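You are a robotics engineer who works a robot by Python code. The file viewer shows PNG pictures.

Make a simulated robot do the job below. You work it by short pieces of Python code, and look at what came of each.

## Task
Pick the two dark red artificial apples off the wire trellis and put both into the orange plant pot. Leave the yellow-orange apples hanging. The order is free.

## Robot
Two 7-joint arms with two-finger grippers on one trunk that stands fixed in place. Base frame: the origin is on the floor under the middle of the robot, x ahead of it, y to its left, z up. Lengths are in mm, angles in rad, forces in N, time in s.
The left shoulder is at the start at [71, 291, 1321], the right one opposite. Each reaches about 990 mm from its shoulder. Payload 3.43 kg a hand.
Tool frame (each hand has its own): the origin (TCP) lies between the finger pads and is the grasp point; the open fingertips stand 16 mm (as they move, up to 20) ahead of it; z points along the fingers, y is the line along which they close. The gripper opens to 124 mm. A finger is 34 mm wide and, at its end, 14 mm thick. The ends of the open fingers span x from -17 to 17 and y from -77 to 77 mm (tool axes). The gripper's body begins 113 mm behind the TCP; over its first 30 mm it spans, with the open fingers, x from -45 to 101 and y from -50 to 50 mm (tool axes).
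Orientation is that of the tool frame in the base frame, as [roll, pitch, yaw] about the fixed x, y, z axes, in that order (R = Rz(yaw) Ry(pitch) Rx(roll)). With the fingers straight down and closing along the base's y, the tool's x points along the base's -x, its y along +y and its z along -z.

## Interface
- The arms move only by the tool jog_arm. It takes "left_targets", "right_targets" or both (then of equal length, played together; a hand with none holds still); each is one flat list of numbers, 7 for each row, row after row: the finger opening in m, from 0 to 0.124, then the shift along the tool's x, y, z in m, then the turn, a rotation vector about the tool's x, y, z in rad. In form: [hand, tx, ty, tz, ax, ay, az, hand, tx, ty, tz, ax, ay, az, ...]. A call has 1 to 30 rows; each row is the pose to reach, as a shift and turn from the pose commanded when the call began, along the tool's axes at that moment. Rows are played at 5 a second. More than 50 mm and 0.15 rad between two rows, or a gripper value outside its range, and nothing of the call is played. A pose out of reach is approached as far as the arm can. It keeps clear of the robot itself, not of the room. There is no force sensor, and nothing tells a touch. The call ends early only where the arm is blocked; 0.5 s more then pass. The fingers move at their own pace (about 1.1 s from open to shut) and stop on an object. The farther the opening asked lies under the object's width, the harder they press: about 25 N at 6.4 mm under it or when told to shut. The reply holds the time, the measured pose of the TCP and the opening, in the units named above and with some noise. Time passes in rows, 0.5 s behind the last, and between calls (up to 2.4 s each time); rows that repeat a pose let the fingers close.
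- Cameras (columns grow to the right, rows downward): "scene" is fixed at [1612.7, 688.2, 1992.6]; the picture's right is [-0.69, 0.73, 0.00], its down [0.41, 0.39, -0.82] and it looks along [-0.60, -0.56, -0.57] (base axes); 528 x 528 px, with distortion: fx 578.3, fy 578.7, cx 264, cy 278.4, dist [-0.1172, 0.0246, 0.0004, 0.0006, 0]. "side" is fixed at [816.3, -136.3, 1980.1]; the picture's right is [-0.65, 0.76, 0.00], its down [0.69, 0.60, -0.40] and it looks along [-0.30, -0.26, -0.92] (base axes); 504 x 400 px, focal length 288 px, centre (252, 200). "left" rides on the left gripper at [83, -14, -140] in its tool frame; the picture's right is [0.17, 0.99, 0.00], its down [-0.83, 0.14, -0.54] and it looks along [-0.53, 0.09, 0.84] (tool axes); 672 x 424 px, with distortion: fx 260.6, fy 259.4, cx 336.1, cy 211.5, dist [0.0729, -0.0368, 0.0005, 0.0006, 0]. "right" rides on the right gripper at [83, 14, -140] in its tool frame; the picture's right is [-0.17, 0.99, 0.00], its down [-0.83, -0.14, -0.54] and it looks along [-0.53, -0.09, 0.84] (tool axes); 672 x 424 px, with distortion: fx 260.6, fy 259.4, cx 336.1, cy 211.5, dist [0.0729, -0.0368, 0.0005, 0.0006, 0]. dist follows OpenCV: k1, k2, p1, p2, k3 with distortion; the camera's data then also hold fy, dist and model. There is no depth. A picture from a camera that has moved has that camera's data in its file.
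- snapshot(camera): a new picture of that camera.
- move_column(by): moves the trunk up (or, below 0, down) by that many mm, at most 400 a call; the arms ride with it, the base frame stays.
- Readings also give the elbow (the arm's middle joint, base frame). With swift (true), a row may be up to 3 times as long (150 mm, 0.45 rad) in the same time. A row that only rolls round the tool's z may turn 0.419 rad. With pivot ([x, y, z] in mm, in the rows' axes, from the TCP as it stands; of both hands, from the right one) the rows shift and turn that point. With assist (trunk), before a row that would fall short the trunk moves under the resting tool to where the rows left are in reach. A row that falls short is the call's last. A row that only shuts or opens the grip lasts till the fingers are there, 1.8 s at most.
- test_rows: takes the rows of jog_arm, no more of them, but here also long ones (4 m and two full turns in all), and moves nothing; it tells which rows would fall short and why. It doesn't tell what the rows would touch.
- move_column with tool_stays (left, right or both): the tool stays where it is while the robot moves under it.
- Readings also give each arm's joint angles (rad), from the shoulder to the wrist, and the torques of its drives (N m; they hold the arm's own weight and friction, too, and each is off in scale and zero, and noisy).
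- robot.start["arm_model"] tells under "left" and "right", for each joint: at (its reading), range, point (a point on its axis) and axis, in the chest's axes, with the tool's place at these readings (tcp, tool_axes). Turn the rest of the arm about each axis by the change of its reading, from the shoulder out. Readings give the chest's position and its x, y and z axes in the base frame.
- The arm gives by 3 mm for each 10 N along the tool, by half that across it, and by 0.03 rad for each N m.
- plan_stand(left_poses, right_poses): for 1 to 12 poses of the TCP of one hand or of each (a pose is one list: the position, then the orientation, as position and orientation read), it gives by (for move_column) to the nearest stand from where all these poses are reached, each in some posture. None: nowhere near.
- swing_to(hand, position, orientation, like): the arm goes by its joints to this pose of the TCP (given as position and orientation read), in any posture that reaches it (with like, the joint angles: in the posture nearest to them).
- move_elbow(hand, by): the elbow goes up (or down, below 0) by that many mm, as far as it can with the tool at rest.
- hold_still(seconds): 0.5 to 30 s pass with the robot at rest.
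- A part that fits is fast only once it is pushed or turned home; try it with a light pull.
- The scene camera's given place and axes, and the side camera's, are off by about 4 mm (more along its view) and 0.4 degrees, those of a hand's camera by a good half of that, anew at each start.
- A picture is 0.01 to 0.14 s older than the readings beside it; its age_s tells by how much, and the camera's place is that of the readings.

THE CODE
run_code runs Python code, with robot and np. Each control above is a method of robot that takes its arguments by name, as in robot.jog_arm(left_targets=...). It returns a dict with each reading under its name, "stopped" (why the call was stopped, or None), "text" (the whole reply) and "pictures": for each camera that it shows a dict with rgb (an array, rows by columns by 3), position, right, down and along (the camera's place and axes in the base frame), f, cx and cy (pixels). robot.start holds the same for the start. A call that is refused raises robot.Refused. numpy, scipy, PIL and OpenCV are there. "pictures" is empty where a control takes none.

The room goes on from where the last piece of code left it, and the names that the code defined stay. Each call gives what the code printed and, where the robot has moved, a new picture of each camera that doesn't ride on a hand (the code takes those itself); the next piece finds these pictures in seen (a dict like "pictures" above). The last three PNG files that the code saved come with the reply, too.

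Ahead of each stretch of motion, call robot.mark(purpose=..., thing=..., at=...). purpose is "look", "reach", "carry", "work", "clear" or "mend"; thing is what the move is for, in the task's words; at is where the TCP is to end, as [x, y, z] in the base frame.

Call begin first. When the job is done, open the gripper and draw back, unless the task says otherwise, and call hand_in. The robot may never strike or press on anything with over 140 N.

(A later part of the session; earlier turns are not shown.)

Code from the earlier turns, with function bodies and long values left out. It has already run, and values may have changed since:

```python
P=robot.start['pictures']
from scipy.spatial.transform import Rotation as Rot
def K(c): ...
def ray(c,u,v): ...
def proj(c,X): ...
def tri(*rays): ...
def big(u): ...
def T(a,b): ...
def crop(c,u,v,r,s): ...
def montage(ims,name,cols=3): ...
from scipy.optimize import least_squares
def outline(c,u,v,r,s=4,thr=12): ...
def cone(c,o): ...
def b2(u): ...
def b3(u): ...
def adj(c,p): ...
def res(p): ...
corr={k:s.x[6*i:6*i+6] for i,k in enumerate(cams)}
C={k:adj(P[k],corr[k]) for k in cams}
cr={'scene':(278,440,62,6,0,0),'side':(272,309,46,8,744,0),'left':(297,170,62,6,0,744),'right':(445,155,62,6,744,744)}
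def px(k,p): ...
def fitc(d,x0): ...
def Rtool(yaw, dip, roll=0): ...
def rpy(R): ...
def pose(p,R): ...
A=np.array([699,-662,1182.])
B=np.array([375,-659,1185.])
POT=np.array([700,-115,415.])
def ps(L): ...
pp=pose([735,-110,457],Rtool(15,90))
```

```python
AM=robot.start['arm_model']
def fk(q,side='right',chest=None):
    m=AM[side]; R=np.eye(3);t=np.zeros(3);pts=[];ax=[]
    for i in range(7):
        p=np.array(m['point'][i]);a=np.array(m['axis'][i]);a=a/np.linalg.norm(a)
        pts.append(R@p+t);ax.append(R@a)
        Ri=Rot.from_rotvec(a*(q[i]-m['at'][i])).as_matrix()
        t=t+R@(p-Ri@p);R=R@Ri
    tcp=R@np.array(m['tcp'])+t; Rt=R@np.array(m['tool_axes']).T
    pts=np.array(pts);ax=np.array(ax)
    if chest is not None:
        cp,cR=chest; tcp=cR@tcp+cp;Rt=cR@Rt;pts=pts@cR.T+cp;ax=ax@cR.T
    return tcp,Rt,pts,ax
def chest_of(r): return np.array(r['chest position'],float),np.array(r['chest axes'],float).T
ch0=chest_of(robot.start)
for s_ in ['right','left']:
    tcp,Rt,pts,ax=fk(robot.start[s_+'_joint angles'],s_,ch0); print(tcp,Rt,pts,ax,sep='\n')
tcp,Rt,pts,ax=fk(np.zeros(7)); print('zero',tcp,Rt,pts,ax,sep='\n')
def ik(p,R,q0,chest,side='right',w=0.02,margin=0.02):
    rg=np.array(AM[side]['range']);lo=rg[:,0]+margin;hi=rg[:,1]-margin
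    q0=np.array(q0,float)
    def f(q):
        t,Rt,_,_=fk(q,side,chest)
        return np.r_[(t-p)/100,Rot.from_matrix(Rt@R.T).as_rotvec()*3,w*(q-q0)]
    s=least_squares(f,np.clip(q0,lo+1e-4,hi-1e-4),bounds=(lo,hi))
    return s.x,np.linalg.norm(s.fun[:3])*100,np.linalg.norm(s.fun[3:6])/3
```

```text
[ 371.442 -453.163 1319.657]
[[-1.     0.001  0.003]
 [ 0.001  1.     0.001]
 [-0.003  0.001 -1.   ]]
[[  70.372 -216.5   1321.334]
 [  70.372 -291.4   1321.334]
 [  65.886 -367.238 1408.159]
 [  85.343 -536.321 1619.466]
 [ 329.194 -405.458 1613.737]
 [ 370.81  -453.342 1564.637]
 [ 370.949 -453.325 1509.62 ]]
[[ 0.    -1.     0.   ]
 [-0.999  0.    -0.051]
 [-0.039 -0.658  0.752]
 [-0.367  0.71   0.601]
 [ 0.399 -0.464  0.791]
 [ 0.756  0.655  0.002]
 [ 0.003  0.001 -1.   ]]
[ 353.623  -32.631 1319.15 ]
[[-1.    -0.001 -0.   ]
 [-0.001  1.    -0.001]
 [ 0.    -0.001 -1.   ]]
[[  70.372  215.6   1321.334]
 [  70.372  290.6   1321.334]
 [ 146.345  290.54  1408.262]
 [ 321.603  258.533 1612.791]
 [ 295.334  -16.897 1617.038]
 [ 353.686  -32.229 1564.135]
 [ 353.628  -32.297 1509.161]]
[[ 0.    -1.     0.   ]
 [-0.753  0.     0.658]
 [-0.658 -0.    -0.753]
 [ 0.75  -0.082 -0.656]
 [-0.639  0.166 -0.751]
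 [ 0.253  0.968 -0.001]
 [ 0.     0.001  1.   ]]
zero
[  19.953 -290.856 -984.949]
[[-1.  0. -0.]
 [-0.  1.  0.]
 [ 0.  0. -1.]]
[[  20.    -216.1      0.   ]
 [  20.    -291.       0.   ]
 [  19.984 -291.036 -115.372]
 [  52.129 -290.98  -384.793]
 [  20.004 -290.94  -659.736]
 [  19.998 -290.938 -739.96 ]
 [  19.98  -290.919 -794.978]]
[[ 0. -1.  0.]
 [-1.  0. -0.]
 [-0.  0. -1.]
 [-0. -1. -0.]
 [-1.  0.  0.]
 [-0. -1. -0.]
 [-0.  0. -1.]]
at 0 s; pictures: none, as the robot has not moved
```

```python
q0=np.array(robot.start['right_joint angles'])
rg=np.array(AM['right']['range'])
def marg(q): return np.min(np.minimum(q-rg[:,0],rg[:,1]-q))
for nm,X in [('B',B),('A',A)]:
  for yaw in [-130,-110,-90,-70,-50]:
    for dip in [0,20,35,50]:
        R=Rtool(yaw,dip)
        q,e1,e2=ik(X,R,q0,ch0)
        t,Rt,pts,_=fk(q,'right',ch0)
        print(nm,yaw,dip,'err %.1f %.3f'%(e1,e2),'q',np.round(q,2),'m %.2f'%marg(q),'elbow',np.round(pts[3]),'w5',np.round(pts[4]))
```

```text
B -130 0 err 248.4 0.459 q [-1.13  2.55 -1.62  0.17 -1.45  1.99  2.98] m 0.02 elbow [ 371. -534. 1322.] w5 [ 591. -701. 1322.]
B -130 20 err 212.6 0.408 q [-1.13  2.55 -1.38  0.23 -1.45  1.99  2.98] m 0.02 elbow [ 371. -533. 1314.] w5 [ 581. -714. 1307.]
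B -130 35 err 191.3 0.375 q [-1.12  2.55 -1.21  0.27 -1.45  1.99  2.98] m 0.02 elbow [ 372. -532. 1311.] w5 [ 577. -718. 1297.]
B -130 50 err 169.1 0.353 q [-0.99  2.55 -1.03  0.38 -1.45  1.99  2.98] m 0.02 elbow [ 373. -530. 1348.] w5 [ 562. -732. 1337.]
B -110 0 err 110.7 0.437 q [ 2.31  1.75 -2.18  2.24  0.01 -1.99  1.89] m 0.02 elbow [  34. -675. 1291.] w5 [ 280. -566. 1225.]
B -110 20 err 98.5 0.396 q [ 2.9   1.96 -2.55  2.3   0.09 -1.99  1.66] m 0.02 elbow [   9. -654. 1205.] w5 [ 267. -555. 1223.]
B -110 35 err 159.8 0.604 q [-0.32  2.55 -0.12  1.05 -1.45  0.63  2.98] m 0.02 elbow [ 311. -511. 1529.] w5 [ 555. -624. 1464.]
B -110 50 err 130.8 0.511 q [-0.28  2.55 -0.18  1.04 -1.45  0.84  2.98] m 0.02 elbow [ 303. -512. 1536.] w5 [ 543. -638. 1477.]
B -90 0 err 61.5 0.247 q [ 1.34  1.74 -1.36  2.4   0.06 -1.99  1.99] m 0.02 elbow [  49. -676. 1347.] w5 [ 258. -532. 1237.]
B -90 20 err 41.5 0.209 q [-0.1   2.26 -0.6   2.49  1.45 -1.99  1.64] m 0.02 elbow [ 213. -599. 1506.] w5 [ 240. -514. 1244.]
B -90 35 err 112.3 0.494 q [ 1.94  1.97 -1.29  2.31 -1.45 -0.74  2.98] m 0.02 elbow [ -50. -658. 1339.] w5 [ 216. -594. 1382.]
B -90 50 err 100.5 0.428 q [ 0.74  2.06 -0.25  1.88 -1.45  0.02  2.98] m 0.02 elbow [  48. -634. 1498.] w5 [ 324. -619. 1496.]
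B -70 0 err 21.4 0.060 q [ 1.17  1.73 -1.21  2.49 -0.24 -1.99  2.26] m 0.02 elbow [  58. -676. 1352.] w5 [ 247. -507. 1241.]
B -70 20 err 18.8 0.020 q [ 0.97  1.72 -1.    2.49  0.64 -1.99  1.46] m 0.02 elbow [  70. -676. 1357.] w5 [ 255. -503. 1246.]
B -70 35 err 64.1 0.280 q [ 1.75  1.96 -1.09  2.42 -1.45 -0.67  2.98] m 0.02 elbow [ -42. -658. 1368.] w5 [ 214. -557. 1397.]
B -70 50 err 55.0 0.236 q [ 1.17  1.99 -0.52  2.2  -1.45 -0.2   2.98] m 0.02 elbow [  -3. -650. 1445.] w5 [ 263. -575. 1462.]
B -50 0 err 25.2 0.046 q [ 0.25  1.93 -0.56  2.49 -0.64 -1.92  2.98] m 0.02 elbow [ 119. -658. 1432.] w5 [ 248. -506. 1240.]
B -50 20 err 44.3 0.022 q [ 0.19  2.55 -0.77  2.49 -0.06 -1.16  2.98] m 0.02 elbow [ 170. -526. 1612.] w5 [ 242. -525. 1344.]
B -50 35 err 19.0 0.050 q [ 0.56  2.55 -0.76  2.49 -0.37 -0.67  2.98] m 0.02 elbow [  59. -526. 1628.] w5 [ 224. -523. 1406.]
B -50 50 err 8.6 0.036 q [ 1.23  1.97 -0.53  2.38 -1.45 -0.27  2.98] m 0.02 elbow [  -5. -652. 1436.] w5 [ 244. -532. 1448.]
A -130 0 err 156.7 0.297 q [-1.13  2.55  1.59  0.61  0.08 -1.99  1.5 ] m 0.02 elbow [ 407. -481. 1321.] w5 [ 682. -510. 1322.]
A -130 20 err 149.7 0.212 q [-1.13  2.55  2.25  0.44 -0.48 -1.99  2.04] m 0.02 elbow [ 403. -487. 1340.] w5 [ 659. -578. 1395.]
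A -130 35 err 124.7 0.191 q [-1.13  2.55  2.55  0.35 -0.69 -1.93  2.28] m 0.02 elbow [ 399. -492. 1347.] w5 [ 642. -614. 1398.]
A -130 50 err 95.1 0.274 q [-1.05  2.55  2.55  0.14 -1.29 -1.6   2.89] m 0.02 elbow [ 396. -492. 1374.] w5 [ 626. -644. 1398.]
A -110 0 err 110.1 0.336 q [-1.13  2.55  1.69  0.56 -1.45 -1.56  2.98] m 0.02 elbow [ 407. -481. 1324.] w5 [ 680. -524. 1336.]
A -110 20 err 94.8 0.269 q [-1.13  2.55  2.04  0.47 -1.45 -1.54  2.9 ] m 0.02 elbow [ 405. -484. 1334.] w5 [ 668. -559. 1376.]
A -110 35 err 81.3 0.218 q [-1.13  2.55  2.36  0.39 -1.45 -1.6   2.83] m 0.02 elbow [ 402. -489. 1343.] w5 [ 652. -595. 1394.]
A -110 50 err 64.4 0.184 q [-1.11  2.55  2.55  0.31 -1.45 -1.57  2.8 ] m 0.02 elbow [ 398. -492. 1354.] w5 [ 639. -621. 1401.]
A -90 0 err 73.1 0.163 q [-1.13  2.55  1.53  0.72 -1.42 -1.47  2.98] m 0.02 elbow [ 407. -481. 1319.] w5 [ 684. -478. 1311.]
A -90 20 err 60.0 0.109 q [-1.13  2.55  1.77  0.64 -1.45 -1.35  2.93] m 0.02 elbow [ 407. -481. 1326.] w5 [ 681. -502. 1352.]
A -90 35 err 53.6 0.082 q [-1.13  2.55  2.1   0.53 -1.45 -1.37  2.74] m 0.02 elbow [ 404. -484. 1336.] w5 [ 668. -547. 1392.]
A -90 50 err 43.8 0.156 q [-0.81  2.55  1.1   0.61 -1.45 -0.25  2.98] m 0.02 elbow [ 393. -484. 1411.] w5 [ 666. -525. 1436.]
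A -70 0 err 0.3 0.001 q [-1.13  2.24  1.05  1.48  0.7  -1.81  1.39] m 0.02 elbow [ 330. -576. 1304.] w5 [ 549. -476. 1168.]
A -70 20 err 42.0 0.068 q [-1.13  2.32  1.62  1.19 -1.45 -1.25  2.98] m 0.02 elbow [ 355. -552. 1322.] w5 [ 623. -485. 1334.]
A -70 35 err 33.9 0.066 q [-0.83  2.39  1.23  1.06 -1.45 -0.67  2.98] m 0.02 elbow [ 362. -532. 1399.] w5 [ 635. -487. 1405.]
A -70 50 err 9.0 0.023 q [-0.69  2.45  1.02  0.98 -1.45 -0.25  2.98] m 0.02 elbow [ 362. -515. 1439.] w5 [ 638. -492. 1446.]
A -50 0 err 0.1 0.000 q [-0.83  2.17  0.89  1.68 -0.97 -1.45  2.98] m 0.02 elbow [ 303. -595. 1373.] w5 [ 525. -475. 1261.]
A -50 20 err 0.1 0.001 q [-0.74  2.13  1.05  1.66 -1.21 -1.03  2.98] m 0.02 elbow [ 288. -602. 1393.] w5 [ 533. -481. 1344.]
A -50 35 err 0.1 0.000 q [-0.5   2.24  0.77  1.56 -1.16 -0.57  2.98] m 0.02 elbow [ 290. -580. 1454.] w5 [ 545. -489. 1396.]
A -50 50 err 0.0 0.000 q [-0.34  2.42  0.42  1.4  -0.98 -0.04  2.98] m 0.02 elbow [ 302. -535. 1512.] w5 [ 566. -504. 1433.]
at 0 s; pictures: none, as the robot has not moved
```

```python
import time,warnings
warnings.filterwarnings('ignore')
def by_of(L):
    r=robot.plan_stand(right_poses=L); return r.get('by')
t0=time.time()
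Rf=Rtool(0,1)
for z in [1420,1320,1220,1120,1020,920,850]:
    print(z,[(x,by_of([pose([x,-291,z],Rf)])) for x in range(950,1400,50)])
print(time.time()-t0)
```

```text
1420 [(950, 0.0), (1000, 0.0), (1050, None), (1100, None), (1150, None), (1200, None), (1250, None), (1300, None), (1350, None)]
1320 [(950, -100.0), (1000, -100.0), (1050, None), (1100, None), (1150, None), (1200, None), (1250, None), (1300, None), (1350, None)]
1220 [(950, -200.0), (1000, -200.0), (1050, -200.0), (1100, None), (1150, None), (1200, None), (1250, None), (1300, None), (1350, None)]
1120 [(950, -200.0), (1000, -300.0), (1050, -300.0), (1100, None), (1150, None), (1200, None), (1250, None), (1300, None), (1350, None)]
1020 [(950, -300.0), (1000, -400.0), (1050, -400.0), (1100, -400.0), (1150, None), (1200, None), (1250, None), (1300, None), (1350, None)]
920 [(950, -300.0), (1000, -400.0), (1050, -400.0), (1100, -400.0), (1150, None), (1200, None), (1250, None), (1300, None), (1350, None)]
850 [(950, -300.0), (1000, -400.0), (1050, -400.0), (1100, -400.0), (1150, None), (1200, None), (1250, None), (1300, None), (1350, None)]
7.342325687408447
at 0 s; pictures: scene, side
```

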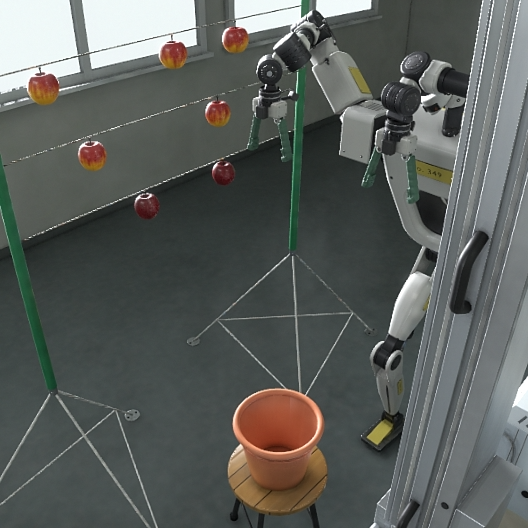

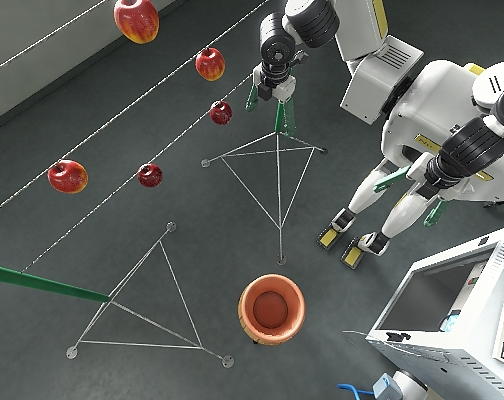

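```python
def bis(f,lo,hi,n=7):
    for i in range(n):
        m=(lo+hi)/2
        if f(m): lo=m
        else: hi=m
    return lo
for by in [100,0,-100,-200,-300,-400,-475]:
    z=1321+by
    x=bis(lambda x: by_of([pose([x,-291,z],Rf)]) is not None,950,1250)
    print(by,round(x),by_of([pose([x,-291,z],Rf)]))
Rd=Rtool(0,90)
for x in [100,200,300,400]:
    z=bis(lambda z: by_of([pose([x,-400,-z],Rd)]) is not None,-300,300)
    print('low',x,-z,by_of([pose([x,-400,-z],Rd)]))
```

```text
100 1013 0.0
0 1032 -100.0
-100 1053 -300.0
-200 1081 -400.0
-300 1107 -400.0
-400 1116 -400.0
-475 1114 -400.0
low 100 -28.125 -400.0
low 200 -28.125 -400.0
low 300 -14.0625 -400.0
low 400 9.375 -400.0
at 0 s; pictures: scene, side
```

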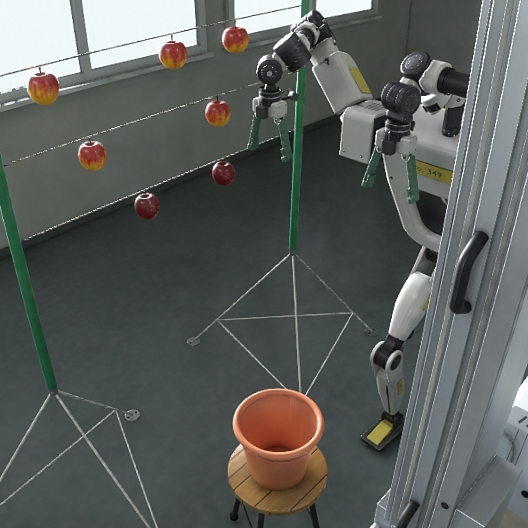

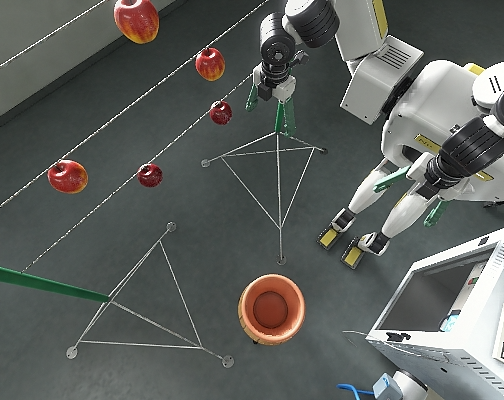

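```python
def chest_est(by):
    th=0.443+(-by)/400*0.4
    R=Rot.from_rotvec([0,th,0]).as_matrix()
    sh=np.array([70.4+(-by)/400*92,0,1321.3+by])
    return sh-R@np.array([20,0,0.]),R
# fast numpy FK (zero pose geometry)
Z=fk(np.zeros(7));Zp=Z[2];Za=np.round(Z[3]);Zt=Z[0];ZR=np.round(Z[1])
def rod(a,t):
    Kx=np.array([[0,-a[2],a[1]],[a[2],0,-a[0]],[-a[1],a[0],0]]);return np.eye(3)+np.sin(t)*Kx+(1-np.cos(t))*Kx@Kx
def ffk(q,chest):
    t,R=chest;pts=[]
    for i in range(7):
        p=Zp[i];pts.append(R@p+t);Ri=rod(Za[i],q[i]);t=t+R@(p-Ri@p);R=R@Ri
    return R@Zt+t,R@ZR,np.array(pts)
def search(X,chest,n=40,seed=0,ymin=-520):
    rng=np.random.default_rng(seed);out=[]
    lo=rg[:,0]+.15;hi=rg[:,1]-.15
    def f(q):
        t,R,p=ffk(q,chest)
        return np.r_[(t-X)/10,R[2,1]*4,max(0,R[1,2]+0.8)*10,max(0,-R[2,2]-0.6)*10,max(0,R[2,2]-0.7)*10,
            max(0,ymin-p[3,1])/10,max(0,ymin-p[4,1])/10,max(0,p[3,1]+260)/10,0.15*q[4],0.1*q[5]]
    for i in range(n):
        s=least_squares(f,rng.uniform(lo,hi),bounds=(lo,hi),max_nfev=60)
        out.append((s.cost,s.x))
    out.sort(key=lambda a:a[0]);keep=[]
    for c,q in out:
        if all(np.abs(q[:6]-k[:6]).max()>0.5 for _,k in keep): keep.append((c,q))
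    for c,q in keep[:4]:
        t,R,p=ffk(q,chest)
        print('  c %.2f'%c,'q',np.round(q,2),'err %.0f'%np.linalg.norm(t-X),'z',np.round(R[:,2],2),'x',np.round(R[:,0],2),'y',np.round(R[:,1],2),'el',np.round(p[3]),'w5',np.round(p[4]))
    return keep
for by in [0,-200,-380]:
    for nm,X in [('B',B),('A',A)]:
        print(by,nm); search(X,chest_est(by),24)
```

```text
0 B
  c 0.68 q [-0.15  0.63  0.08  2.36  1.25 -0.2  -2.85] err 1 z [ 0.59 -0.72  0.37] x [-0.4   0.14  0.91] y [-0.7  -0.68 -0.21] el [ -75. -520. 1047.] w5 [ 187. -432. 1051.]
  c 0.91 q [ 2.01 -0.15  2.42  1.49 -1.32  0.94  1.14] err 4 z [-0.7  -0.68  0.22] x [0.16 0.15 0.98] y [-0.7   0.72 -0.  ] el [ 454. -256. 1298.] w5 [ 535. -426. 1095.]
  c 3.00 q [ 0.94 -0.17  1.85  2.36 -1.32 -0.25  0.32] err 9 z [ 0.76 -0.58  0.3 ] x [ 0.24 -0.18 -0.95] y [0.61 0.79 0.  ] el [ 247. -255.  980.] w5 [ 131. -489. 1070.]
  c 4.79 q [ 0.23  2.42 -0.05  2.36 -1.32 -0.23  0.77] err 5 z [ 0.15 -0.71 -0.69] x [ 0.14 -0.68  0.72] y [-0.98 -0.21 -0.  ] el [ 162. -548. 1595.] w5 [ 344. -440. 1417.]
0 A
  c 0.00 q [ 1.02 -0.13  0.58  1.53  0.35  0.13  2.6 ] err 0 z [ 0.51 -0.8   0.32] x [-0.17  0.27  0.95] y [-0.84 -0.54  0.  ] el [ 302. -260. 1014.] w5 [ 528. -403. 1086.]
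  c 0.00 q [ 2.45 -0.14  2.42  1.23 -0.25  0.65  1.18] err 0 z [ 0.05 -0.8  -0.6 ] x [ 0.04 -0.6   0.8 ] y [-1.   -0.07 -0.  ] el [ 429. -260. 1460.] w5 [ 637. -407. 1352.]
  c 0.00 q [ 1.31 -0.15  1.05  1.02 -0.16  0.93 -1.07] err 0 z [ 0.16 -0.8   0.58] x [ 0.11 -0.57 -0.82] y [0.98 0.19 0.  ] el [ 373. -260. 1084.] w5 [ 594. -421. 1038.]
  c 0.00 q [ 1.09 -0.12  0.5   1.69  0.61 -0.37  2.46] err 0 z [ 0.58 -0.81 -0.02] x [ 0.01 -0.02  1.  ] y [-0.81 -0.58  0.  ] el [ 324. -260. 1032.] w5 [ 528. -391. 1167.]
-200 B
  c 0.00 q [ 1.05 -0.13  0.56  2.36  0.57  0.11  2.06] err 0 z [-0.1  -0.8   0.59] x [0.07 0.59 0.81] y [-0.99  0.12  0.  ] el [ 293. -260.  779.] w5 [ 399. -396.  996.]
  c 1.67 q [ 2.82 -0.15  2.42  1.73 -1.32  0.8   0.89] err 7 z [-0.76 -0.65 -0.04] x [-0.03 -0.02  1.  ] y [-0.65  0.76 -0.  ] el [ 446. -253. 1319.] w5 [ 577. -436. 1158.]
  c 3.27 q [ 0.54  0.63  0.14  2.36  1.31  0.05 -2.85] err 3 z [ 0.09 -0.67  0.74] x [-0.84  0.35  0.42] y [-0.54 -0.66 -0.53] el [ 115. -520.  810.] w5 [ 345. -443.  945.]
  c 4.49 q [ 1.81 -0.17  2.    2.36 -1.32  0.02 -2.85] err 9 z [ 0.23 -0.58  0.78] x [-0.81  0.33  0.48] y [-0.54 -0.74 -0.39] el [ 465. -256.  958.] w5 [ 302. -478.  929.]
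-200 A
  c 0.00 q [ 1.42 -0.12  0.54  1.73  0.38  0.05 -0.83] err 0 z [ 0.36 -0.8   0.48] x [ 0.2  -0.44 -0.88] y [0.91 0.41 0.  ] el [ 405. -260.  866.] w5 [ 579. -402. 1028.]
  c 0.00 q [ 1.6  -0.13  0.64  1.32  0.43  0.71 -1.02] err 0 z [-0.02 -0.8   0.6 ] x [-0.02 -0.6  -0.8 ] y [ 1.   -0.03  0.  ] el [ 444. -260.  920.] w5 [ 661. -400. 1021.]
  c 0.32 q [ 1.65  0.64  0.08  1.78 -1.07 -1.86 -1.73] err 5 z [ 0.55 -0.78 -0.29] x [ 0.17 -0.24  0.96] y [-0.82 -0.58  0.  ] el [ 394. -523.  985.] w5 [ 512. -525. 1236.]
  c 1.22 q [ 0.15  2.42  0.5   1.7  -1.32 -0.53  0.03] err 1 z [ 0.55 -0.76 -0.35] x [ 0.2  -0.28  0.94] y [-0.81 -0.58 -0.  ] el [ 283. -535. 1370.] w5 [ 537. -433. 1329.]
-380 B
  c 0.00 q [ 1.87 -0.13  0.59  2.36  0.42 -0.1   1.47] err 0 z [-0.23 -0.8   0.55] x [0.15 0.53 0.83] y [-0.96  0.28  0.  ] el [ 503. -260.  772.] w5 [ 458. -401. 1006.]
  c 4.51 q [ 1.91  2.42 -0.05  2.36 -1.32 -0.18  2.68] err 3 z [ 0.72 -0.69 -0.09] x [-0.07  0.06 -1.  ] y [ 0.69  0.72 -0.  ] el [ -81. -548. 1103.] w5 [ 141. -442. 1230.]
  c 6.00 q [ 2.82 -0.18  1.69  1.49 -1.14  1.07  0.4 ] err 8 z [-0.88 -0.47  0.04] x [0.04 0.02 1.  ] y [-0.47  0.88 -0.  ] el [ 510. -254. 1096.] w5 [ 615. -509. 1109.]
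  c 6.56 q [-1.    0.41  2.42  2.36 -0.34 -0.13  2.25] err 11 z [ 0.88 -0.46  0.12] x [ 0.11 -0.06 -0.99] y [0.46 0.89 0.  ] el [-170. -462. 1051.] w5 [  79. -526. 1153.]
-380 A
  c 0.00 q [ 1.93 -0.12  0.54  1.7   0.37  0.06  1.96] err 0 z [ 0.19 -0.8   0.57] x [-0.13  0.55  0.82] y [-0.97 -0.24  0.  ] el [ 513. -260.  793.] w5 [ 631. -402.  999.]
  c 0.01 q [ 2.43 -0.16  1.12  0.94 -0.03  1.22  1.25] err 0 z [-0.44 -0.82  0.36] x [0.17 0.31 0.93] y [-0.88  0.48  0.  ] el [ 542. -260.  967.] w5 [ 753. -411. 1062.]
  c 0.32 q [ 2.17  0.64  0.05  1.74 -1.07 -1.86 -1.97] err 5 z [ 0.61 -0.78 -0.12] x [ 0.07 -0.09  0.99] y [-0.79 -0.62 -0.  ] el [ 464. -523.  905.] w5 [ 505. -525. 1179.]
  c 1.15 q [ 0.62  2.42  0.52  1.68 -1.32 -0.54 -0.24] err 1 z [ 0.63 -0.76 -0.15] x [ 0.1  -0.12  0.99] y [-0.77 -0.63 -0.  ] el [ 245. -535. 1228.] w5 [ 500. -434. 1270.]
at 0 s; pictures: none, as the robot has not moved
```

```python
print('cab corner low',*tri(ray(C['side'],*b3((1100,1017))),ray(C['left'],*b2((853,201))),ray(C['right'],*b2((1077,77)))))
print('latch',*tri(ray(C['side'],*b3((1222,1010))),ray(C['left'],*b2((943,234))),ray(C['right'],*b2((1287,60)))))
print('hose',*tri(ray(C['side'],*b3((1015,1158))),ray(C['left'],*b2((813,330))),ray(C['right'],*b2((1055,232)))))
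print('cab top?',*tri(ray(C['side'],*b3((1395,1048))),ray(C['left'],*b2((1035,310)))))
for side in ['right','left']:
    q=np.array(robot.start[side+'_joint angles']);p0=np.array(robot.start[side+'_position'])
    for by in range(0,-401,-50):
        ch=chest_est(by)
        q,e1,e2=ik(p0+[0,0,by],Rtool(0,90),q,ch,side,margin=0.005)
        t,Rt,pts,_=fk(q,side,ch)
        print(side,by,'err %.1f %.3f'%(e1,e2),np.round(q,2),np.round(pts[3]),np.round(pts[4]))
```

```text
cab corner low [432.444 434.525  63.792] [np.float64(1.291106391754784), np.float64(2.5077497429863116), np.float64(1.9536660733265059)]
latch [402.019 424.801 556.28 ] [np.float64(3.006228951633781), np.float64(2.693948644244343), np.float64(1.6962238218281542)]
hose [747.237 421.703 126.619] [np.float64(1.884685385747045), np.float64(4.945282718989402), np.float64(4.075941868701926)]
cab top? [415.591 435.992 872.892] [np.float64(28.964152039657407), np.float64(28.964152039657364)]
right 0 err 0.0 0.000 [ 0.49  2.42  0.34  2.06 -1.38  0.91  2.29] [  87. -536. 1619.] [ 330. -405. 1613.]
right -50 err 0.0 0.000 [ 0.57  2.41  0.34  2.09 -1.4   0.91  2.29] [  89. -541. 1566.] [ 330. -405. 1563.]
right -100 err 0.0 0.000 [ 0.65  2.39  0.35  2.12 -1.42  0.92  2.29] [  91. -546. 1512.] [ 330. -405. 1512.]
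right -150 err 0.0 0.000 [ 0.74  2.37  0.35  2.14 -1.44  0.92  2.3 ] [  94. -550. 1457.] [ 329. -405. 1462.]
right -200 err 0.0 0.000 [ 0.82  2.36  0.34  2.17 -1.46  0.93  2.3 ] [  96. -554. 1403.] [ 329. -404. 1411.]
right -250 err 0.0 0.000 [ 0.91  2.36  0.32  2.2  -1.46  0.95  2.3 ] [  96. -554. 1352.] [ 328. -404. 1360.]
right -300 err 0.0 0.000 [ 1.01  2.36  0.3   2.23 -1.46  0.96  2.3 ] [  96. -554. 1300.] [ 328. -404. 1309.]
right -350 err 0.0 0.000 [ 1.1   2.37  0.28  2.25 -1.46  0.98  2.3 ] [  95. -554. 1249.] [ 327. -403. 1258.]
right -400 err 0.0 0.000 [ 1.19  2.37  0.26  2.28 -1.46  0.99  2.3 ] [  95. -553. 1197.] [ 327. -403. 1207.]
left 0 err 0.0 0.000 [ 2.87  0.   -1.49  1.74 -1.46  0.85 -2.88] [ 322.  260. 1612.] [ 295.  -16. 1616.]
left -50 err 0.0 0.000 [ 2.91  0.   -1.46  1.77 -1.46  0.85 -2.84] [ 334.  260. 1562.] [ 296.  -14. 1566.]
left -100 err 0.0 0.000 [ 2.96  0.   -1.43  1.8  -1.46  0.85 -2.8 ] [ 346.  261. 1512.] [ 297.  -11. 1516.]
left -150 err 6.5 0.025 [ 2.96  0.02 -1.37  1.86 -1.46  0.82 -2.73] [ 369.  268. 1452.] [ 301.   -0. 1461.]
left -200 err 13.4 0.052 [ 2.96  0.04 -1.31  1.91 -1.46  0.79 -2.66] [ 393.  274. 1390.] [ 307.   11. 1406.]
left -250 err 20.1 0.081 [ 2.96  0.05 -1.25  1.97 -1.46  0.76 -2.6 ] [ 417.  278. 1327.] [ 314.   22. 1350.]
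left -300 err 26.6 0.111 [ 2.96  0.05 -1.2   2.02 -1.46  0.74 -2.53] [ 440.  281. 1264.] [ 321.   33. 1294.]
left -350 err 32.8 0.141 [ 2.96  0.06 -1.14  2.07 -1.46  0.72 -2.47] [ 462.  283. 1200.] [ 329.   44. 1237.]
left -400 err 38.9 0.172 [ 2.96  0.06 -1.1   2.11 -1.46  0.71 -2.42] [ 484.  284. 1135.] [ 337.   54. 1180.]
at 0 s; pictures: none, as the robot has not moved
```

```python
print('panel',*tri(ray(C['side'],*b3((1478,1075))),ray(C['left'],*b2((1197,287)))))
def swivel(p,R,q,ch,idx=1):
    out=[]
    lo=rg[:,0];hi=rg[:,1]
    for sgn in [-1,1]:
        qq=q.copy()
        for k in range(60):
            t,Rt,pts,ax=fk(qq,'right',ch)
            J=np.array([np.r_[np.cross(ax[i],t-pts[i])/300,ax[i]] for i in range(7)]).T
            n=np.linalg.svd(J)[2][-1]
            if k==0: n=n*np.sign(n[idx])*sgn
            else: n=n*np.sign(n@nprev)
            nprev=n
            e=np.r_[(p-t)/300,Rot.from_matrix(R@Rt.T).as_rotvec()]
            qq=qq+np.linalg.pinv(J)@e+0.04*n
            if np.any(qq<lo) or np.any(qq>hi): break
            out.append((sgn*k,qq.copy(),fk(qq,'right',ch)[2][3]))
    out.sort(key=lambda a:a[0]);return out
q=q0.copy();p0=np.array(robot.start['right_position'])
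for by in [0,-200,-400]:
    ch=chest_est(by);q,_,_=ik(p0+[0,0,by],Rtool(0,90),q,ch,margin=0.03)
    o=swivel(p0+[0,0,by],Rtool(0,90),q,ch)
    print(by,[np.round(a[2]) for a in (o[0],o[-1])],min(a[2][1] for a in o))
montage([crop(P['scene'],305,70,70,7),crop(P['side'],310,70,70,7)],'m.png',2)
```

```text
panel [366.842 549.318 880.128] [np.float64(3.4255334084553306), np.float64(3.4255334084551397)]
0 [array([  94., -548., 1609.]), array([  69., -500., 1646.])] -547.7416930706011
-200 [array([  96., -554., 1403.]), array([  68., -501., 1442.])] -554.1310330135775
-400 [array([  95., -553., 1197.]), array([  67., -500., 1232.])] -553.2533758677448
at 0 s; pictures: m.png
```

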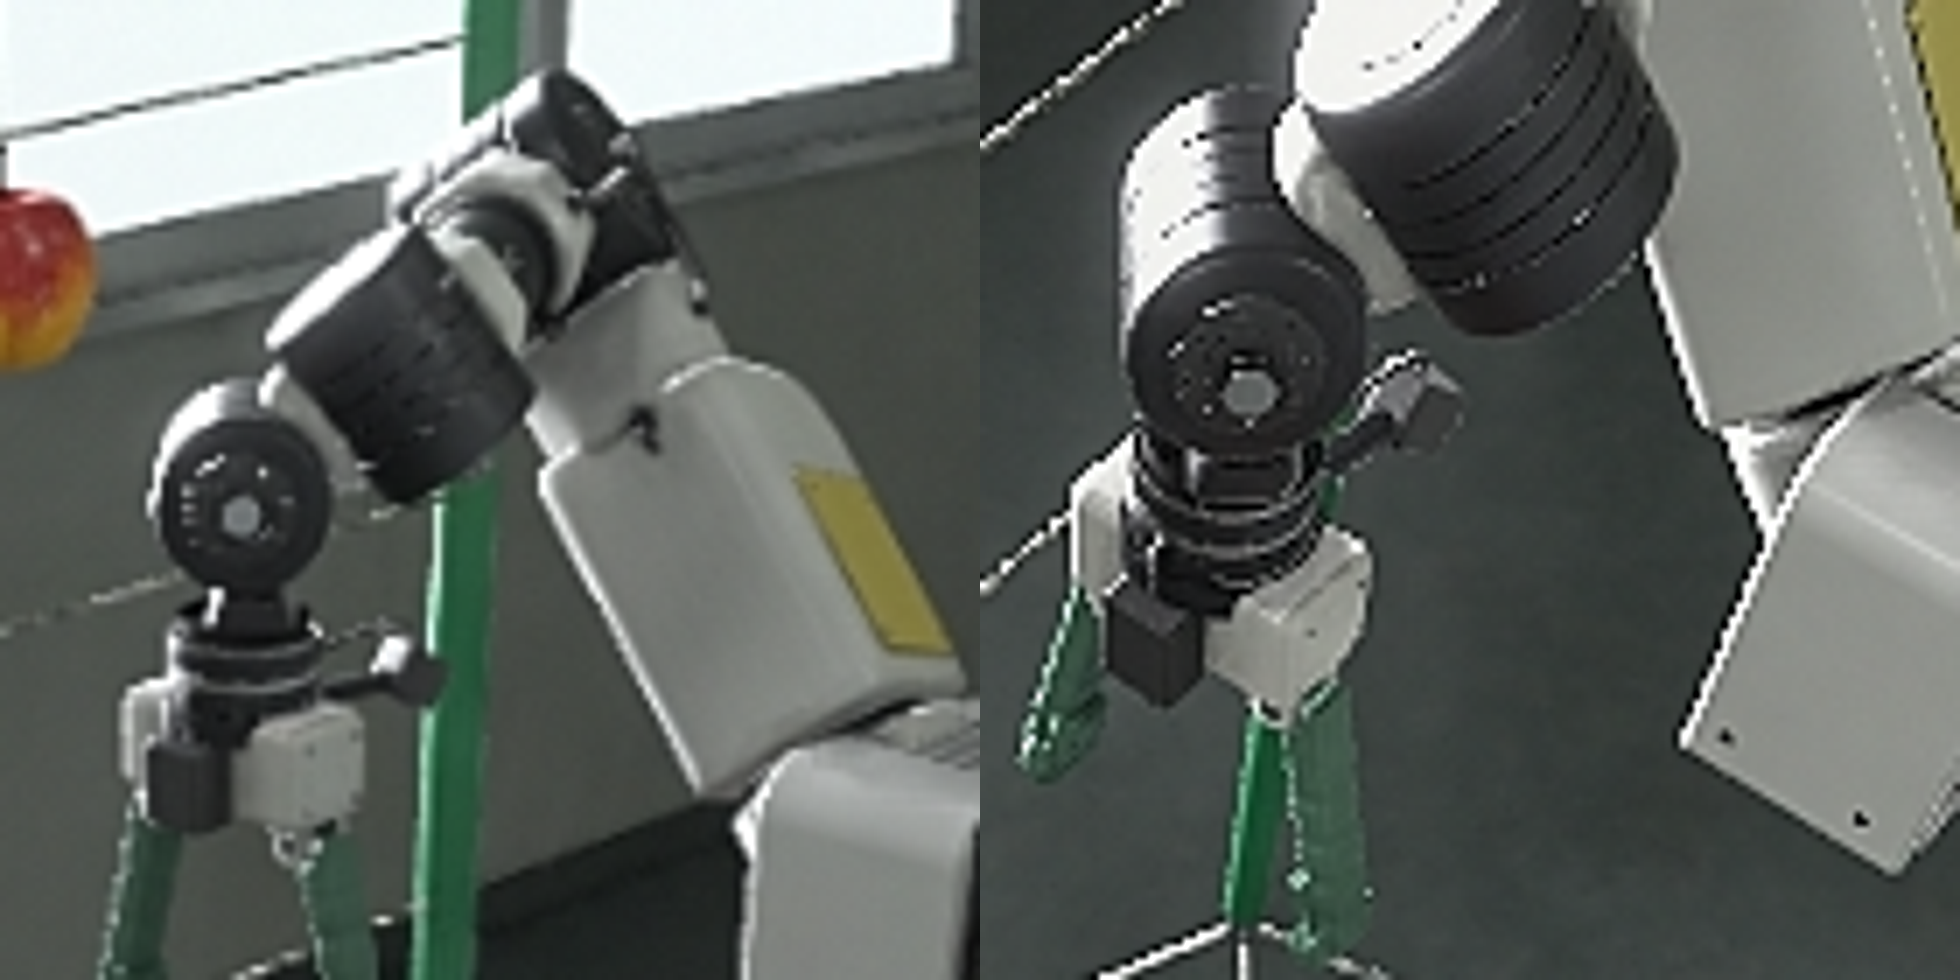

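```python
def cylpts(c,a,r,h):
    a=a/np.linalg.norm(a);u=np.cross(a,[.3,.5,.8]);u/=np.linalg.norm(u);v=np.cross(a,u)
    th=np.linspace(0,2*np.pi,16,endpoint=False)
    return np.array([c+a*s+r*(np.cos(t)*u+np.sin(t)*v) for s in np.linspace(-h,h,5) for t in th])
def box(x,y,z): return np.array([[a,b,c] for a in np.linspace(*x,3) for b in np.linspace(*y,3) for c in np.linspace(*z,3)])
def handpts(w):
    return {'body':box((-45,45),(-52,52),(-165,-113)),'cam':box((60,103),(-10,38),(-165,-120)),
      'fing':np.r_[box((-17,17),(w/2,w/2+17),(-60,18)),box((-17,17),(-w/2-17,-w/2),(-60,18))]}
def armpts(q,ch,w=100):
    t,R,p,ax=fk(q,'right',ch)
    d={k:v@R.T+t for k,v in handpts(w).items()}
    d['j6']=cylpts(p[5],ax[5],40,55);d['j5']=cylpts(p[4],ax[4],47,58)
    d['fore']=cylpts((p[3]+p[4])/2,p[4]-p[3],45,140);d['elb']=cylpts(p[3],ax[3],55,65)
    d['upper']=cylpts((p[1]+p[3])/2,p[3]-p[1],80,150)
    return d
prof=np.array([[0,415],[30,415],[60,415]]+[[88+ (114-88)*s,415+200*s] for s in np.linspace(0,1,21)]+[[129+11*np.cos(a),635+11*np.sin(a)] for a in np.linspace(0,6.28,16)]+[[98+ (124-98)*s,400+220*s] for s in np.linspace(0,1,21)])
def potdist(X):
    rz=np.c_[np.linalg.norm(X[:,:2]-POT[:2],axis=1),X[:,2]]
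    return np.min(np.linalg.norm(rz[:,None]-prof[None,3:],axis=2))
for by in [-250,-300,-350,-400]:
    ch=chest_est(by);p=np.array([730,-108,460.]);R=Rtool(15,90)
    q,e1,e2=ik(p,R,[1.2,0.4,0.5,0.8,0,-1,0],ch)
    print(by,'err %.1f'%e1)
    o=swivel(p,R,q,ch)
    for a in o[::max(1,len(o)//6)]:
        d=armpts(a[1],ch);print('   ',np.round(a[1],2),np.round(a[2]),{k:int(potdist(v)) for k,v in d.items()})
```

```text
-250 err 0.0
    [ 1.71 -0.32  0.19  0.04  0.61 -0.97 -0.62] [ 457. -176.  905.] {'body': 16, 'cam': 28, 'fing': 9, 'j6': 45, 'j5': 62, 'fore': 88, 'elb': 217, 'upper': 280}
    [ 1.56 -0.32  0.03  0.33  0.6  -1.15 -0.59] [ 427. -169.  859.] {'body': 16, 'cam': 28, 'fing': 9, 'j6': 45, 'j5': 49, 'fore': 74, 'elb': 194, 'upper': 278}
    [ 1.47 -0.27 -0.13  0.5   0.38 -1.29 -0.34] [ 409. -183.  830.] {'body': 16, 'cam': 28, 'fing': 9, 'j6': 48, 'j5': 40, 'fore': 65, 'elb': 189, 'upper': 284}
    [ 1.44 -0.22 -0.2   0.57  0.08 -1.34 -0.05] [ 405. -202.  818.] {'body': 16, 'cam': 28, 'fing': 9, 'j6': 52, 'j5': 37, 'fore': 58, 'elb': 189, 'upper': 291}
    [ 1.47 -0.17 -0.26  0.54 -0.25 -1.32  0.28] [ 414. -219.  822.] {'body': 16, 'cam': 28, 'fing': 9, 'j6': 48, 'j5': 37, 'fore': 61, 'elb': 189, 'upper': 287}
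    [ 1.55 -0.14 -0.35  0.42 -0.52 -1.22  0.56] [ 434. -227.  844.] {'body': 16, 'cam': 28, 'fing': 9, 'j6': 45, 'j5': 43, 'fore': 68, 'elb': 190, 'upper': 280}
    [ 1.68 -0.16 -0.49  0.16 -0.65 -1.03  0.72] [ 459. -215.  887.] {'body': 16, 'cam': 28, 'fing': 9, 'j6': 43, 'j5': 54, 'fore': 80, 'elb': 206, 'upper': 278}
-300 err 0.0
    [ 1.6  -0.4   0.09  0.51  1.09 -1.2  -1.07] [ 428. -144.  811.] {'body': 16, 'cam': 28, 'fing': 9, 'j6': 42, 'j5': 38, 'fore': 64, 'elb': 146, 'upper': 237}
    [ 1.46 -0.3  -0.21  0.73  0.8  -1.46 -0.7 ] [ 405. -172.  767.] {'body': 16, 'cam': 28, 'fing': 9, 'j6': 45, 'j5': 20, 'fore': 39, 'elb': 145, 'upper': 242}
    [ 1.4  -0.22 -0.26  0.87  0.34 -1.55 -0.26] [ 391. -200.  743.] {'body': 16, 'cam': 28, 'fing': 9, 'j6': 49, 'j5': 22, 'fore': 25, 'elb': 153, 'upper': 242}
    [ 1.4  -0.17 -0.22  0.89 -0.2  -1.56  0.21] [ 394. -219.  740.] {'body': 16, 'cam': 28, 'fing': 9, 'j6': 49, 'j5': 22, 'fore': 24, 'elb': 154, 'upper': 241}
    [ 1.47 -0.13 -0.21  0.78 -0.68 -1.5   0.66] [ 416. -235.  758.] {'body': 16, 'cam': 28, 'fing': 9, 'j6': 44, 'j5': 17, 'fore': 33, 'elb': 147, 'upper': 242}
    [ 1.62 -0.08 -0.39  0.56 -1.04 -1.28  1.07] [ 453. -248.  800.] {'body': 16, 'cam': 28, 'fing': 9, 'j6': 42, 'j5': 31, 'fore': 55, 'elb': 144, 'upper': 238}
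    [ 1.78 -0.07 -0.78  0.37 -1.18 -0.89  1.34] [ 480. -240.  847.] {'body': 16, 'cam': 28, 'fing': 9, 'j6': 41, 'j5': 54, 'fore': 83, 'elb': 155, 'upper': 237}
-350 err 0.0
    [ 1.75 -0.06 -0.47  0.61 -1.45 -1.22  1.51] [ 481. -255.  774.] {'body': 16, 'cam': 28, 'fing': 9, 'j6': 41, 'j5': 31, 'fore': 54, 'elb': 106, 'upper': 197}
    [ 1.58 -0.15 -0.07  0.79 -1.23 -1.63  1.12] [ 443. -231.  726.] {'body': 16, 'cam': 28, 'fing': 9, 'j6': 42, 'j5': 2, 'fore': 23, 'elb': 106, 'upper': 203}
    [ 1.45 -0.19 -0.08  1.02 -0.7  -1.73  0.61] [ 406. -217.  691.] {'body': 16, 'cam': 28, 'fing': 9, 'j6': 44, 'j5': 23, 'fore': 8, 'elb': 123, 'upper': 198}
    [ 1.4  -0.18 -0.23  1.11 -0.06 -1.74  0.09] [ 391. -215.  679.] {'body': 16, 'cam': 28, 'fing': 9, 'j6': 50, 'j5': 30, 'fore': 5, 'elb': 135, 'upper': 196}
    [ 1.43 -0.18 -0.38  1.06  0.55 -1.73 -0.39] [ 398. -209.  686.] {'body': 16, 'cam': 28, 'fing': 9, 'j6': 47, 'j5': 28, 'fore': 7, 'elb': 127, 'upper': 197}
    [ 1.52 -0.25 -0.41  0.86  1.11 -1.68 -0.9 ] [ 419. -184.  715.] {'body': 16, 'cam': 28, 'fing': 9, 'j6': 43, 'j5': 13, 'fore': 18, 'elb': 109, 'upper': 203}
-400 err 0.0
    [ 1.58 -0.32  0.27  1.   -1.3  -2.01  1.01] [ 432. -178.  669.] {'body': 16, 'cam': 28, 'fing': 9, 'j6': 42, 'j5': 17, 'fore': 1, 'elb': 84, 'upper': 162}
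    [ 1.5  -0.28  0.1   1.15 -0.91 -1.93  0.71] [ 413. -187.  646.] {'body': 16, 'cam': 28, 'fing': 9, 'j6': 43, 'j5': 26, 'fore': 2, 'elb': 99, 'upper': 159}
    [ 1.45 -0.23 -0.07  1.24 -0.49 -1.9   0.4 ] [ 401. -200.  632.] {'body': 16, 'cam': 28, 'fing': 9, 'j6': 46, 'j5': 32, 'fore': 1, 'elb': 115, 'upper': 160}
    [ 1.44 -0.18 -0.25  1.27 -0.02 -1.88  0.07] [ 399. -214.  626.] {'body': 16, 'cam': 28, 'fing': 9, 'j6': 51, 'j5': 36, 'fore': 4, 'elb': 123, 'upper': 160}
    [ 1.46 -0.14 -0.41  1.24  0.41 -1.89 -0.24] [ 407. -225.  630.] {'body': 16, 'cam': 28, 'fing': 9, 'j6': 50, 'j5': 36, 'fore': 3, 'elb': 118, 'upper': 160}
    [ 1.53 -0.12 -0.56  1.17  0.84 -1.93 -0.55] [ 423. -229.  643.] {'body': 16, 'cam': 28, 'fing': 9, 'j6': 45, 'j5': 31, 'fore': 2, 'elb': 103, 'upper': 159}
    [ 1.61 -0.11 -0.7   1.03  1.24 -1.99 -0.87] [ 444. -226.  665.] {'body': 16, 'cam': 28, 'fing': 9, 'j6': 43, 'j5': 23, 'fore': 3, 'elb': 86, 'upper': 161}
at 0 s; pictures: none, as the robot has not moved
```

```python
# refine trellis with adjusted cameras
def TA(a,b): return tri(ray(C['scene'],*b3(a)),ray(C['side'],*b3(b)))[0]
YA=[TA(*pts_) for pts_ in [((277,467),(204,529)),((654,340),(631,192)),((520,164),(410,55))]]
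print(YA, TA((70,721),(68,817)))
def onplane(c,uv,y=-660):
    o,d=ray(c,*uv);return o+d*(y-o[1])/d[1]
for nm,p in {'yTop1':(130,266),'yTop3':(706,120),'w1R':(878,392),'w1B':(665,477),'w1A':(436,572),'w2':(650,285),'w3':(903,18),'post1':(895,390),'post2':(885,600),'post3':(917,20)}.items(): print(nm,onplane(C['scene'],b3(p),-658))
YA+= [onplane(C['scene'],b3((130,266))),onplane(C['scene'],b3((706,120)))]
def envd(X,skip=None):
    d={}
    d['wire']=min(np.min(np.hypot(X[:,1]+660,X[:,2]-z)) for z in (1245,1460,1675))
    m=X[:,2]>650
    d['post']=np.min(np.hypot(X[:,0]-0,X[:,1]+657))-18
    for n,c in [('A',A),('B',B)]+[('y%d'%i,y) for i,y in enumerate(YA)]:
        if n!=skip: d[n]=np.min(np.linalg.norm(X-c,axis=1))-43
    d['pot']=potdist(X)
    return d
def pathcheck(qa,qb,ch,n=25,w=124,verbose=False):
    best={}
    for s in np.linspace(0,1,n):
        q=qa+(qb-qa)*s;D=armpts(q,ch,w)
        for k,X in D.items():
            for o,v in envd(X).items():
                if v<best.get(o,(1e9,))[0]: best[o]=(int(v),k,round(s,2))
        if verbose:
            t,R,p,_=fk(q,'right',ch);print(round(s,2),np.round(t),np.round(R[:,2],2),np.round(p[3]),np.round(p[4]))
    return {k:v for k,v in best.items() if v[0]<150}
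for by in [-270,-330,-400]:
    ch=chest_est(by);qa,_,_=ik(p0+[0,0,by],Rtool(0,90),q0,ch,margin=0.03)
    for nm,X,yaw in [('A',A,-70),('B',B,-95)]:
        R=Rtool(yaw,-30,180)
        qg,e1,e2=ik(X,R,[1.6,0,.55,2,.4,0,2],ch)
        qb,e3,e4=ik(X-R[:,2]*110,R,qg,ch)
        print(by,nm,np.round(qg,2),round(e1),np.round(qb,2),round(e3),pathcheck(qa,qb,ch))
```

```text
[array([ 855.234, -661.947, 1396.835]), array([ 387.529, -658.833, 1397.43 ]), array([ 548.827, -660.213, 1610.82 ])] [1103.492 -657.051 1240.368]
yTop1 [ 960.205 -658.    1606.008]
yTop3 [ 301.507 -658.    1612.376]
w1R [  16.764 -658.    1240.402]
w1B [ 381.274 -658.    1239.034]
w1A [ 699.324 -658.    1236.054]
w2 [ 390.156 -658.    1457.723]
w3 [ -14.082 -658.    1678.176]
post1 [ -16.289 -658.    1234.28 ]
post2 [  -7.029 -658.     943.376]
post3 [ -39.252 -658.    1673.273]
-270 A [ 1.62 -0.14  0.54  1.74  0.39  0.03  2.16] 0 [ 1.42 -0.34  0.45  1.93  0.42  0.13  2.1 ] 0 {'wire': (3, 'elb', np.float64(0.21)), 'post': (17, 'elb', np.float64(0.17)), 'A': (29, 'fing', np.float64(0.92)), 'B': (-31, 'j5', np.float64(0.46)), 'y1': (76, 'j5', np.float64(0.25))}
-270 B [ 1.45 -0.2   0.61  2.47  0.49 -0.16  1.76] 0 [ 1.17 -0.38  0.31  2.49  0.59  0.23  1.75] 11 {'wire': (6, 'elb', np.float64(0.12)), 'post': (24, 'elb', np.float64(0.12)), 'B': (24, 'j5', np.float64(0.33)), 'y1': (114, 'j5', np.float64(0.12))}
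-330 A [ 1.78 -0.12  0.51  1.77  0.44 -0.07  2.07] 0 [ 1.58 -0.31  0.4   1.99  0.47  0.02  2.  ] 0 {'wire': (3, 'elb', np.float64(0.04)), 'post': (21, 'elb', np.float64(0.12)), 'A': (29, 'fing', np.float64(0.92)), 'B': (-9, 'j5', np.float64(0.42)), 'y1': (121, 'j5', np.float64(0.25)), 'pot': (121, 'elb', np.float64(0.92))}
-330 B [ 1.71 -0.14  0.56  2.48  0.53 -0.29  1.57] 0 [ 1.45 -0.38  0.33  2.49  0.55  0.14  1.57] 21 {'wire': (3, 'elb', np.float64(0.04)), 'post': (24, 'elb', np.float64(0.12)), 'B': (39, 'j5', np.float64(0.29)), 'y1': (137, 'fing', np.float64(0.88)), 'pot': (125, 'elb', np.float64(0.92))}
-400 A [ 1.98 -0.09  0.47  1.77  0.49 -0.16  1.97] 0 [ 1.79 -0.28  0.36  2.01  0.54 -0.1   1.87] 0 {'wire': (48, 'elb', np.float64(0.0)), 'post': (23, 'elb', np.float64(0.12)), 'A': (24, 'fing', np.float64(0.92)), 'B': (24, 'j5', np.float64(0.38)), 'y1': (128, 'fing', np.float64(0.79)), 'pot': (72, 'elb', np.float64(0.92))}
-400 B [ 2.02 -0.1   0.5   2.45  0.59 -0.39  1.35] 0 [ 1.79 -0.38  0.33  2.49  0.54  0.01  1.33] 22 {'wire': (48, 'elb', np.float64(0.0)), 'post': (23, 'elb', np.float64(0.12)), 'B': (40, 'fing', np.float64(0.96)), 'y1': (134, 'fing', np.float64(0.88)), 'pot': (66, 'elb', np.float64(1.0))}
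at 0 s; pictures: none, as the robot has not moved
```

```python
robot.mark(purpose="reach",thing="dark red apple (the far one)",at=[699,-662,1182])
r=robot.move_column(by=-400)
print(r['text'])
```

```text
time: 5.5
left_position: [422.6, -31.1, 838.4]
left_orientation: [-3.136, -0.268, 3.141]
left_width: 123.7
left_joint angles: [2.96, 0.007, -1.436, 1.785, -1.463, 0.846, -2.822]
left_joint torques: [18.83, 3.93, 8.01, -4.97, 0.29, 0.04, 0.0]
left_elbow: [487.4, 263.3, 1124.8]
right_position: [370.4, -452.9, 919.5]
right_orientation: [-3.141, 0.0, 3.141]
right_width: 124.1
right_joint angles: [1.18, 2.412, 0.244, 2.26, -1.461, 1.025, 2.264]
right_joint torques: [2.55, 13.49, 4.39, -6.14, -0.34, -0.26, 0.05]
right_elbow: [90.6, -541.0, 1194.9]
trunk travel left (down, up): [-75.0, 516.0]
chest position: [152.2, -0.0, 925.4]
chest axes: [[0.6875, 0.0, -0.7262], [0.0, 1.0, 0.0], [0.7262, 0.0, 0.6875]]
the left hand was carried 68.0 mm aside
at 6 s; pictures: scene, side
```

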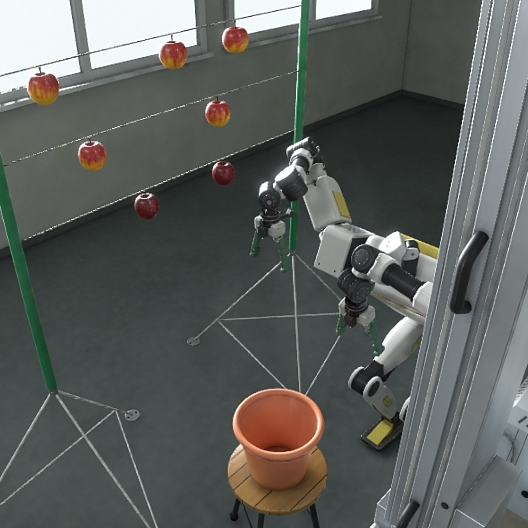

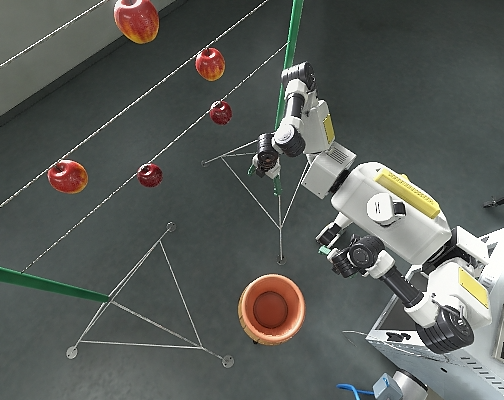

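```python
S={k:adj(seen[k],corr[k]) for k in ['scene','side']}
montage([crop(S['scene'],300,170,100,5),crop(S['side'],295,100,100,5)],'m.png',2)
def greenline(c,rows,u0,hw=12):
    im=c['rgb'].astype(float);out=[]
    for v in rows:
        u=int(u0(v));seg=im[v,u-hw:u+hw];g=np.clip(seg[:,1]-(seg[:,0]+seg[:,2])/2-12,0,None)>0
        if g.sum()>1: out.append((u-hw+np.mean(np.nonzero(g)[0]),v,g.sum()))
    return out
for k,rows,f in [('scene',range(10,135,15),lambda v:304-v*0.045),('side',range(5,60,8),lambda v:298-v*0.15)]:
    for u,v,w in greenline(S[k],rows,f): print(k,u,v,w,onplane(S[k],(u,v),-658))
ch=chest_of(r);qa=np.array(r['right_joint angles'])
for yaw,dip,back in [(-70,-30,120),(-70,-20,120),(-60,-20,120),(-80,-20,120),(-70,-10,120),(-80,-30,150)]:
    R=Rtool(yaw,dip,180)
    qg,e1,e2=ik(A,R,[1.9,0,.5,1.8,.4,0,2],ch)
    qb,e3,e4=ik(A-R[:,2]*back,R,qg,ch)
    print(yaw,dip,np.round(qg,2),round(e1),np.round(qb,2),round(e3),pathcheck(qa,qb,ch))
```

```text
scene 305.0 10 9 [ -37.978 -658.    1661.312]
scene 303.5 25 10 [ -31.972 -658.    1611.965]
scene 302.5 40 10 [ -28.635 -658.    1561.382]
scene 302.0 55 11 [ -28.043 -658.    1509.355]
scene 301.5 70 10 [ -27.461 -658.    1456.177]
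scene 300.0 85 11 [ -21.172 -658.    1402.951]
scene 299.0 100 11 [ -17.654 -658.    1348.047]
scene 299.0 115 11 [ -19.917 -658.    1290.501]
scene 298.0 130 11 [ -16.34  -658.    1232.952]
side 297.0 5 11 [ -20.728 -658.    1359.881]
side 295.5 13 12 [ -18.297 -658.    1334.26 ]
side 294.5 21 12 [ -19.002 -658.    1305.67 ]
side 293.0 29 11 [ -16.4   -658.    1277.345]
side 292.0 37 11 [ -17.089 -658.    1245.591]
side 290.5 45 10 [ -14.292 -658.    1214.108]
side 289.5 53 10 [ -14.958 -658.    1178.639]
-70 -30 [ 1.98 -0.1   0.48  1.78  0.48 -0.17  1.94] 0 [ 1.77 -0.32  0.36  2.04  0.53 -0.1   1.83] 0 {'wire': (55, 'elb', np.float64(0.0)), 'post': (25, 'elb', np.float64(0.12)), 'A': (30, 'fing', np.float64(0.92)), 'B': (27, 'j5', np.float64(0.38)), 'y1': (138, 'fing', np.float64(0.79)), 'pot': (61, 'elb', np.float64(0.92))}
-70 -20 [ 2.11 -0.17  0.49  1.75  0.67 -0.21  1.77] 0 [ 1.94 -0.38  0.32  2.01  0.77 -0.12  1.63] 0 {'wire': (37, 'fing', np.float64(0.88)), 'post': (22, 'elb', np.float64(0.12)), 'A': (18, 'fing', np.float64(0.92)), 'B': (23, 'j5', np.float64(0.38)), 'y1': (100, 'fing', np.float64(0.79)), 'pot': (79, 'elb', np.float64(1.0))}
-60 -20 [ 2.1  -0.14  0.51  1.86  0.63 -0.47  1.8 ] 0 [ 1.96 -0.38  0.37  2.18  0.75 -0.43  1.58] 0 {'wire': (22, 'fing', np.float64(0.88)), 'post': (21, 'elb', np.float64(0.12)), 'A': (30, 'fing', np.float64(0.92)), 'B': (38, 'j5', np.float64(0.38)), 'y1': (80, 'fing', np.float64(0.79)), 'pot': (81, 'elb', np.float64(1.0))}
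-80 -20 [ 2.13 -0.18  0.48  1.62  0.7   0.05  1.77] 0 [ 1.97 -0.38  0.33  1.82  0.78  0.17  1.69] 0 {'wire': (26, 'fing', np.float64(0.88)), 'post': (21, 'elb', np.float64(0.12)), 'A': (1, 'fing', np.float64(0.92)), 'B': (4, 'j5', np.float64(0.38)), 'y1': (110, 'fing', np.float64(0.75)), 'pot': (86, 'elb', np.float64(1.0))}
-70 -10 [ 2.26 -0.22  0.52  1.69  0.85 -0.19  1.62] 0 [ 2.12 -0.38  0.27  1.93  1.04 -0.1   1.5 ] 0 {'wire': (5, 'fing', np.float64(0.88)), 'post': (18, 'elb', np.float64(0.12)), 'A': (13, 'fing', np.float64(0.92)), 'B': (12, 'j5', np.float64(0.38)), 'y1': (63, 'fing', np.float64(0.71)), 'pot': (123, 'elb', np.float64(0.83))}
-80 -30 [ 2.01 -0.11  0.46  1.65  0.55  0.06  1.87] 0 [ 1.76 -0.36  0.3   1.89  0.61  0.22  1.79] 0 {'wire': (55, 'elb', np.float64(0.0)), 'post': (25, 'elb', np.float64(0.12)), 'A': (40, 'fing', np.float64(0.92)), 'B': (16, 'j5', np.float64(0.33)), 'pot': (58, 'elb', np.float64(0.92))}
at 6 s; pictures: m.png
```

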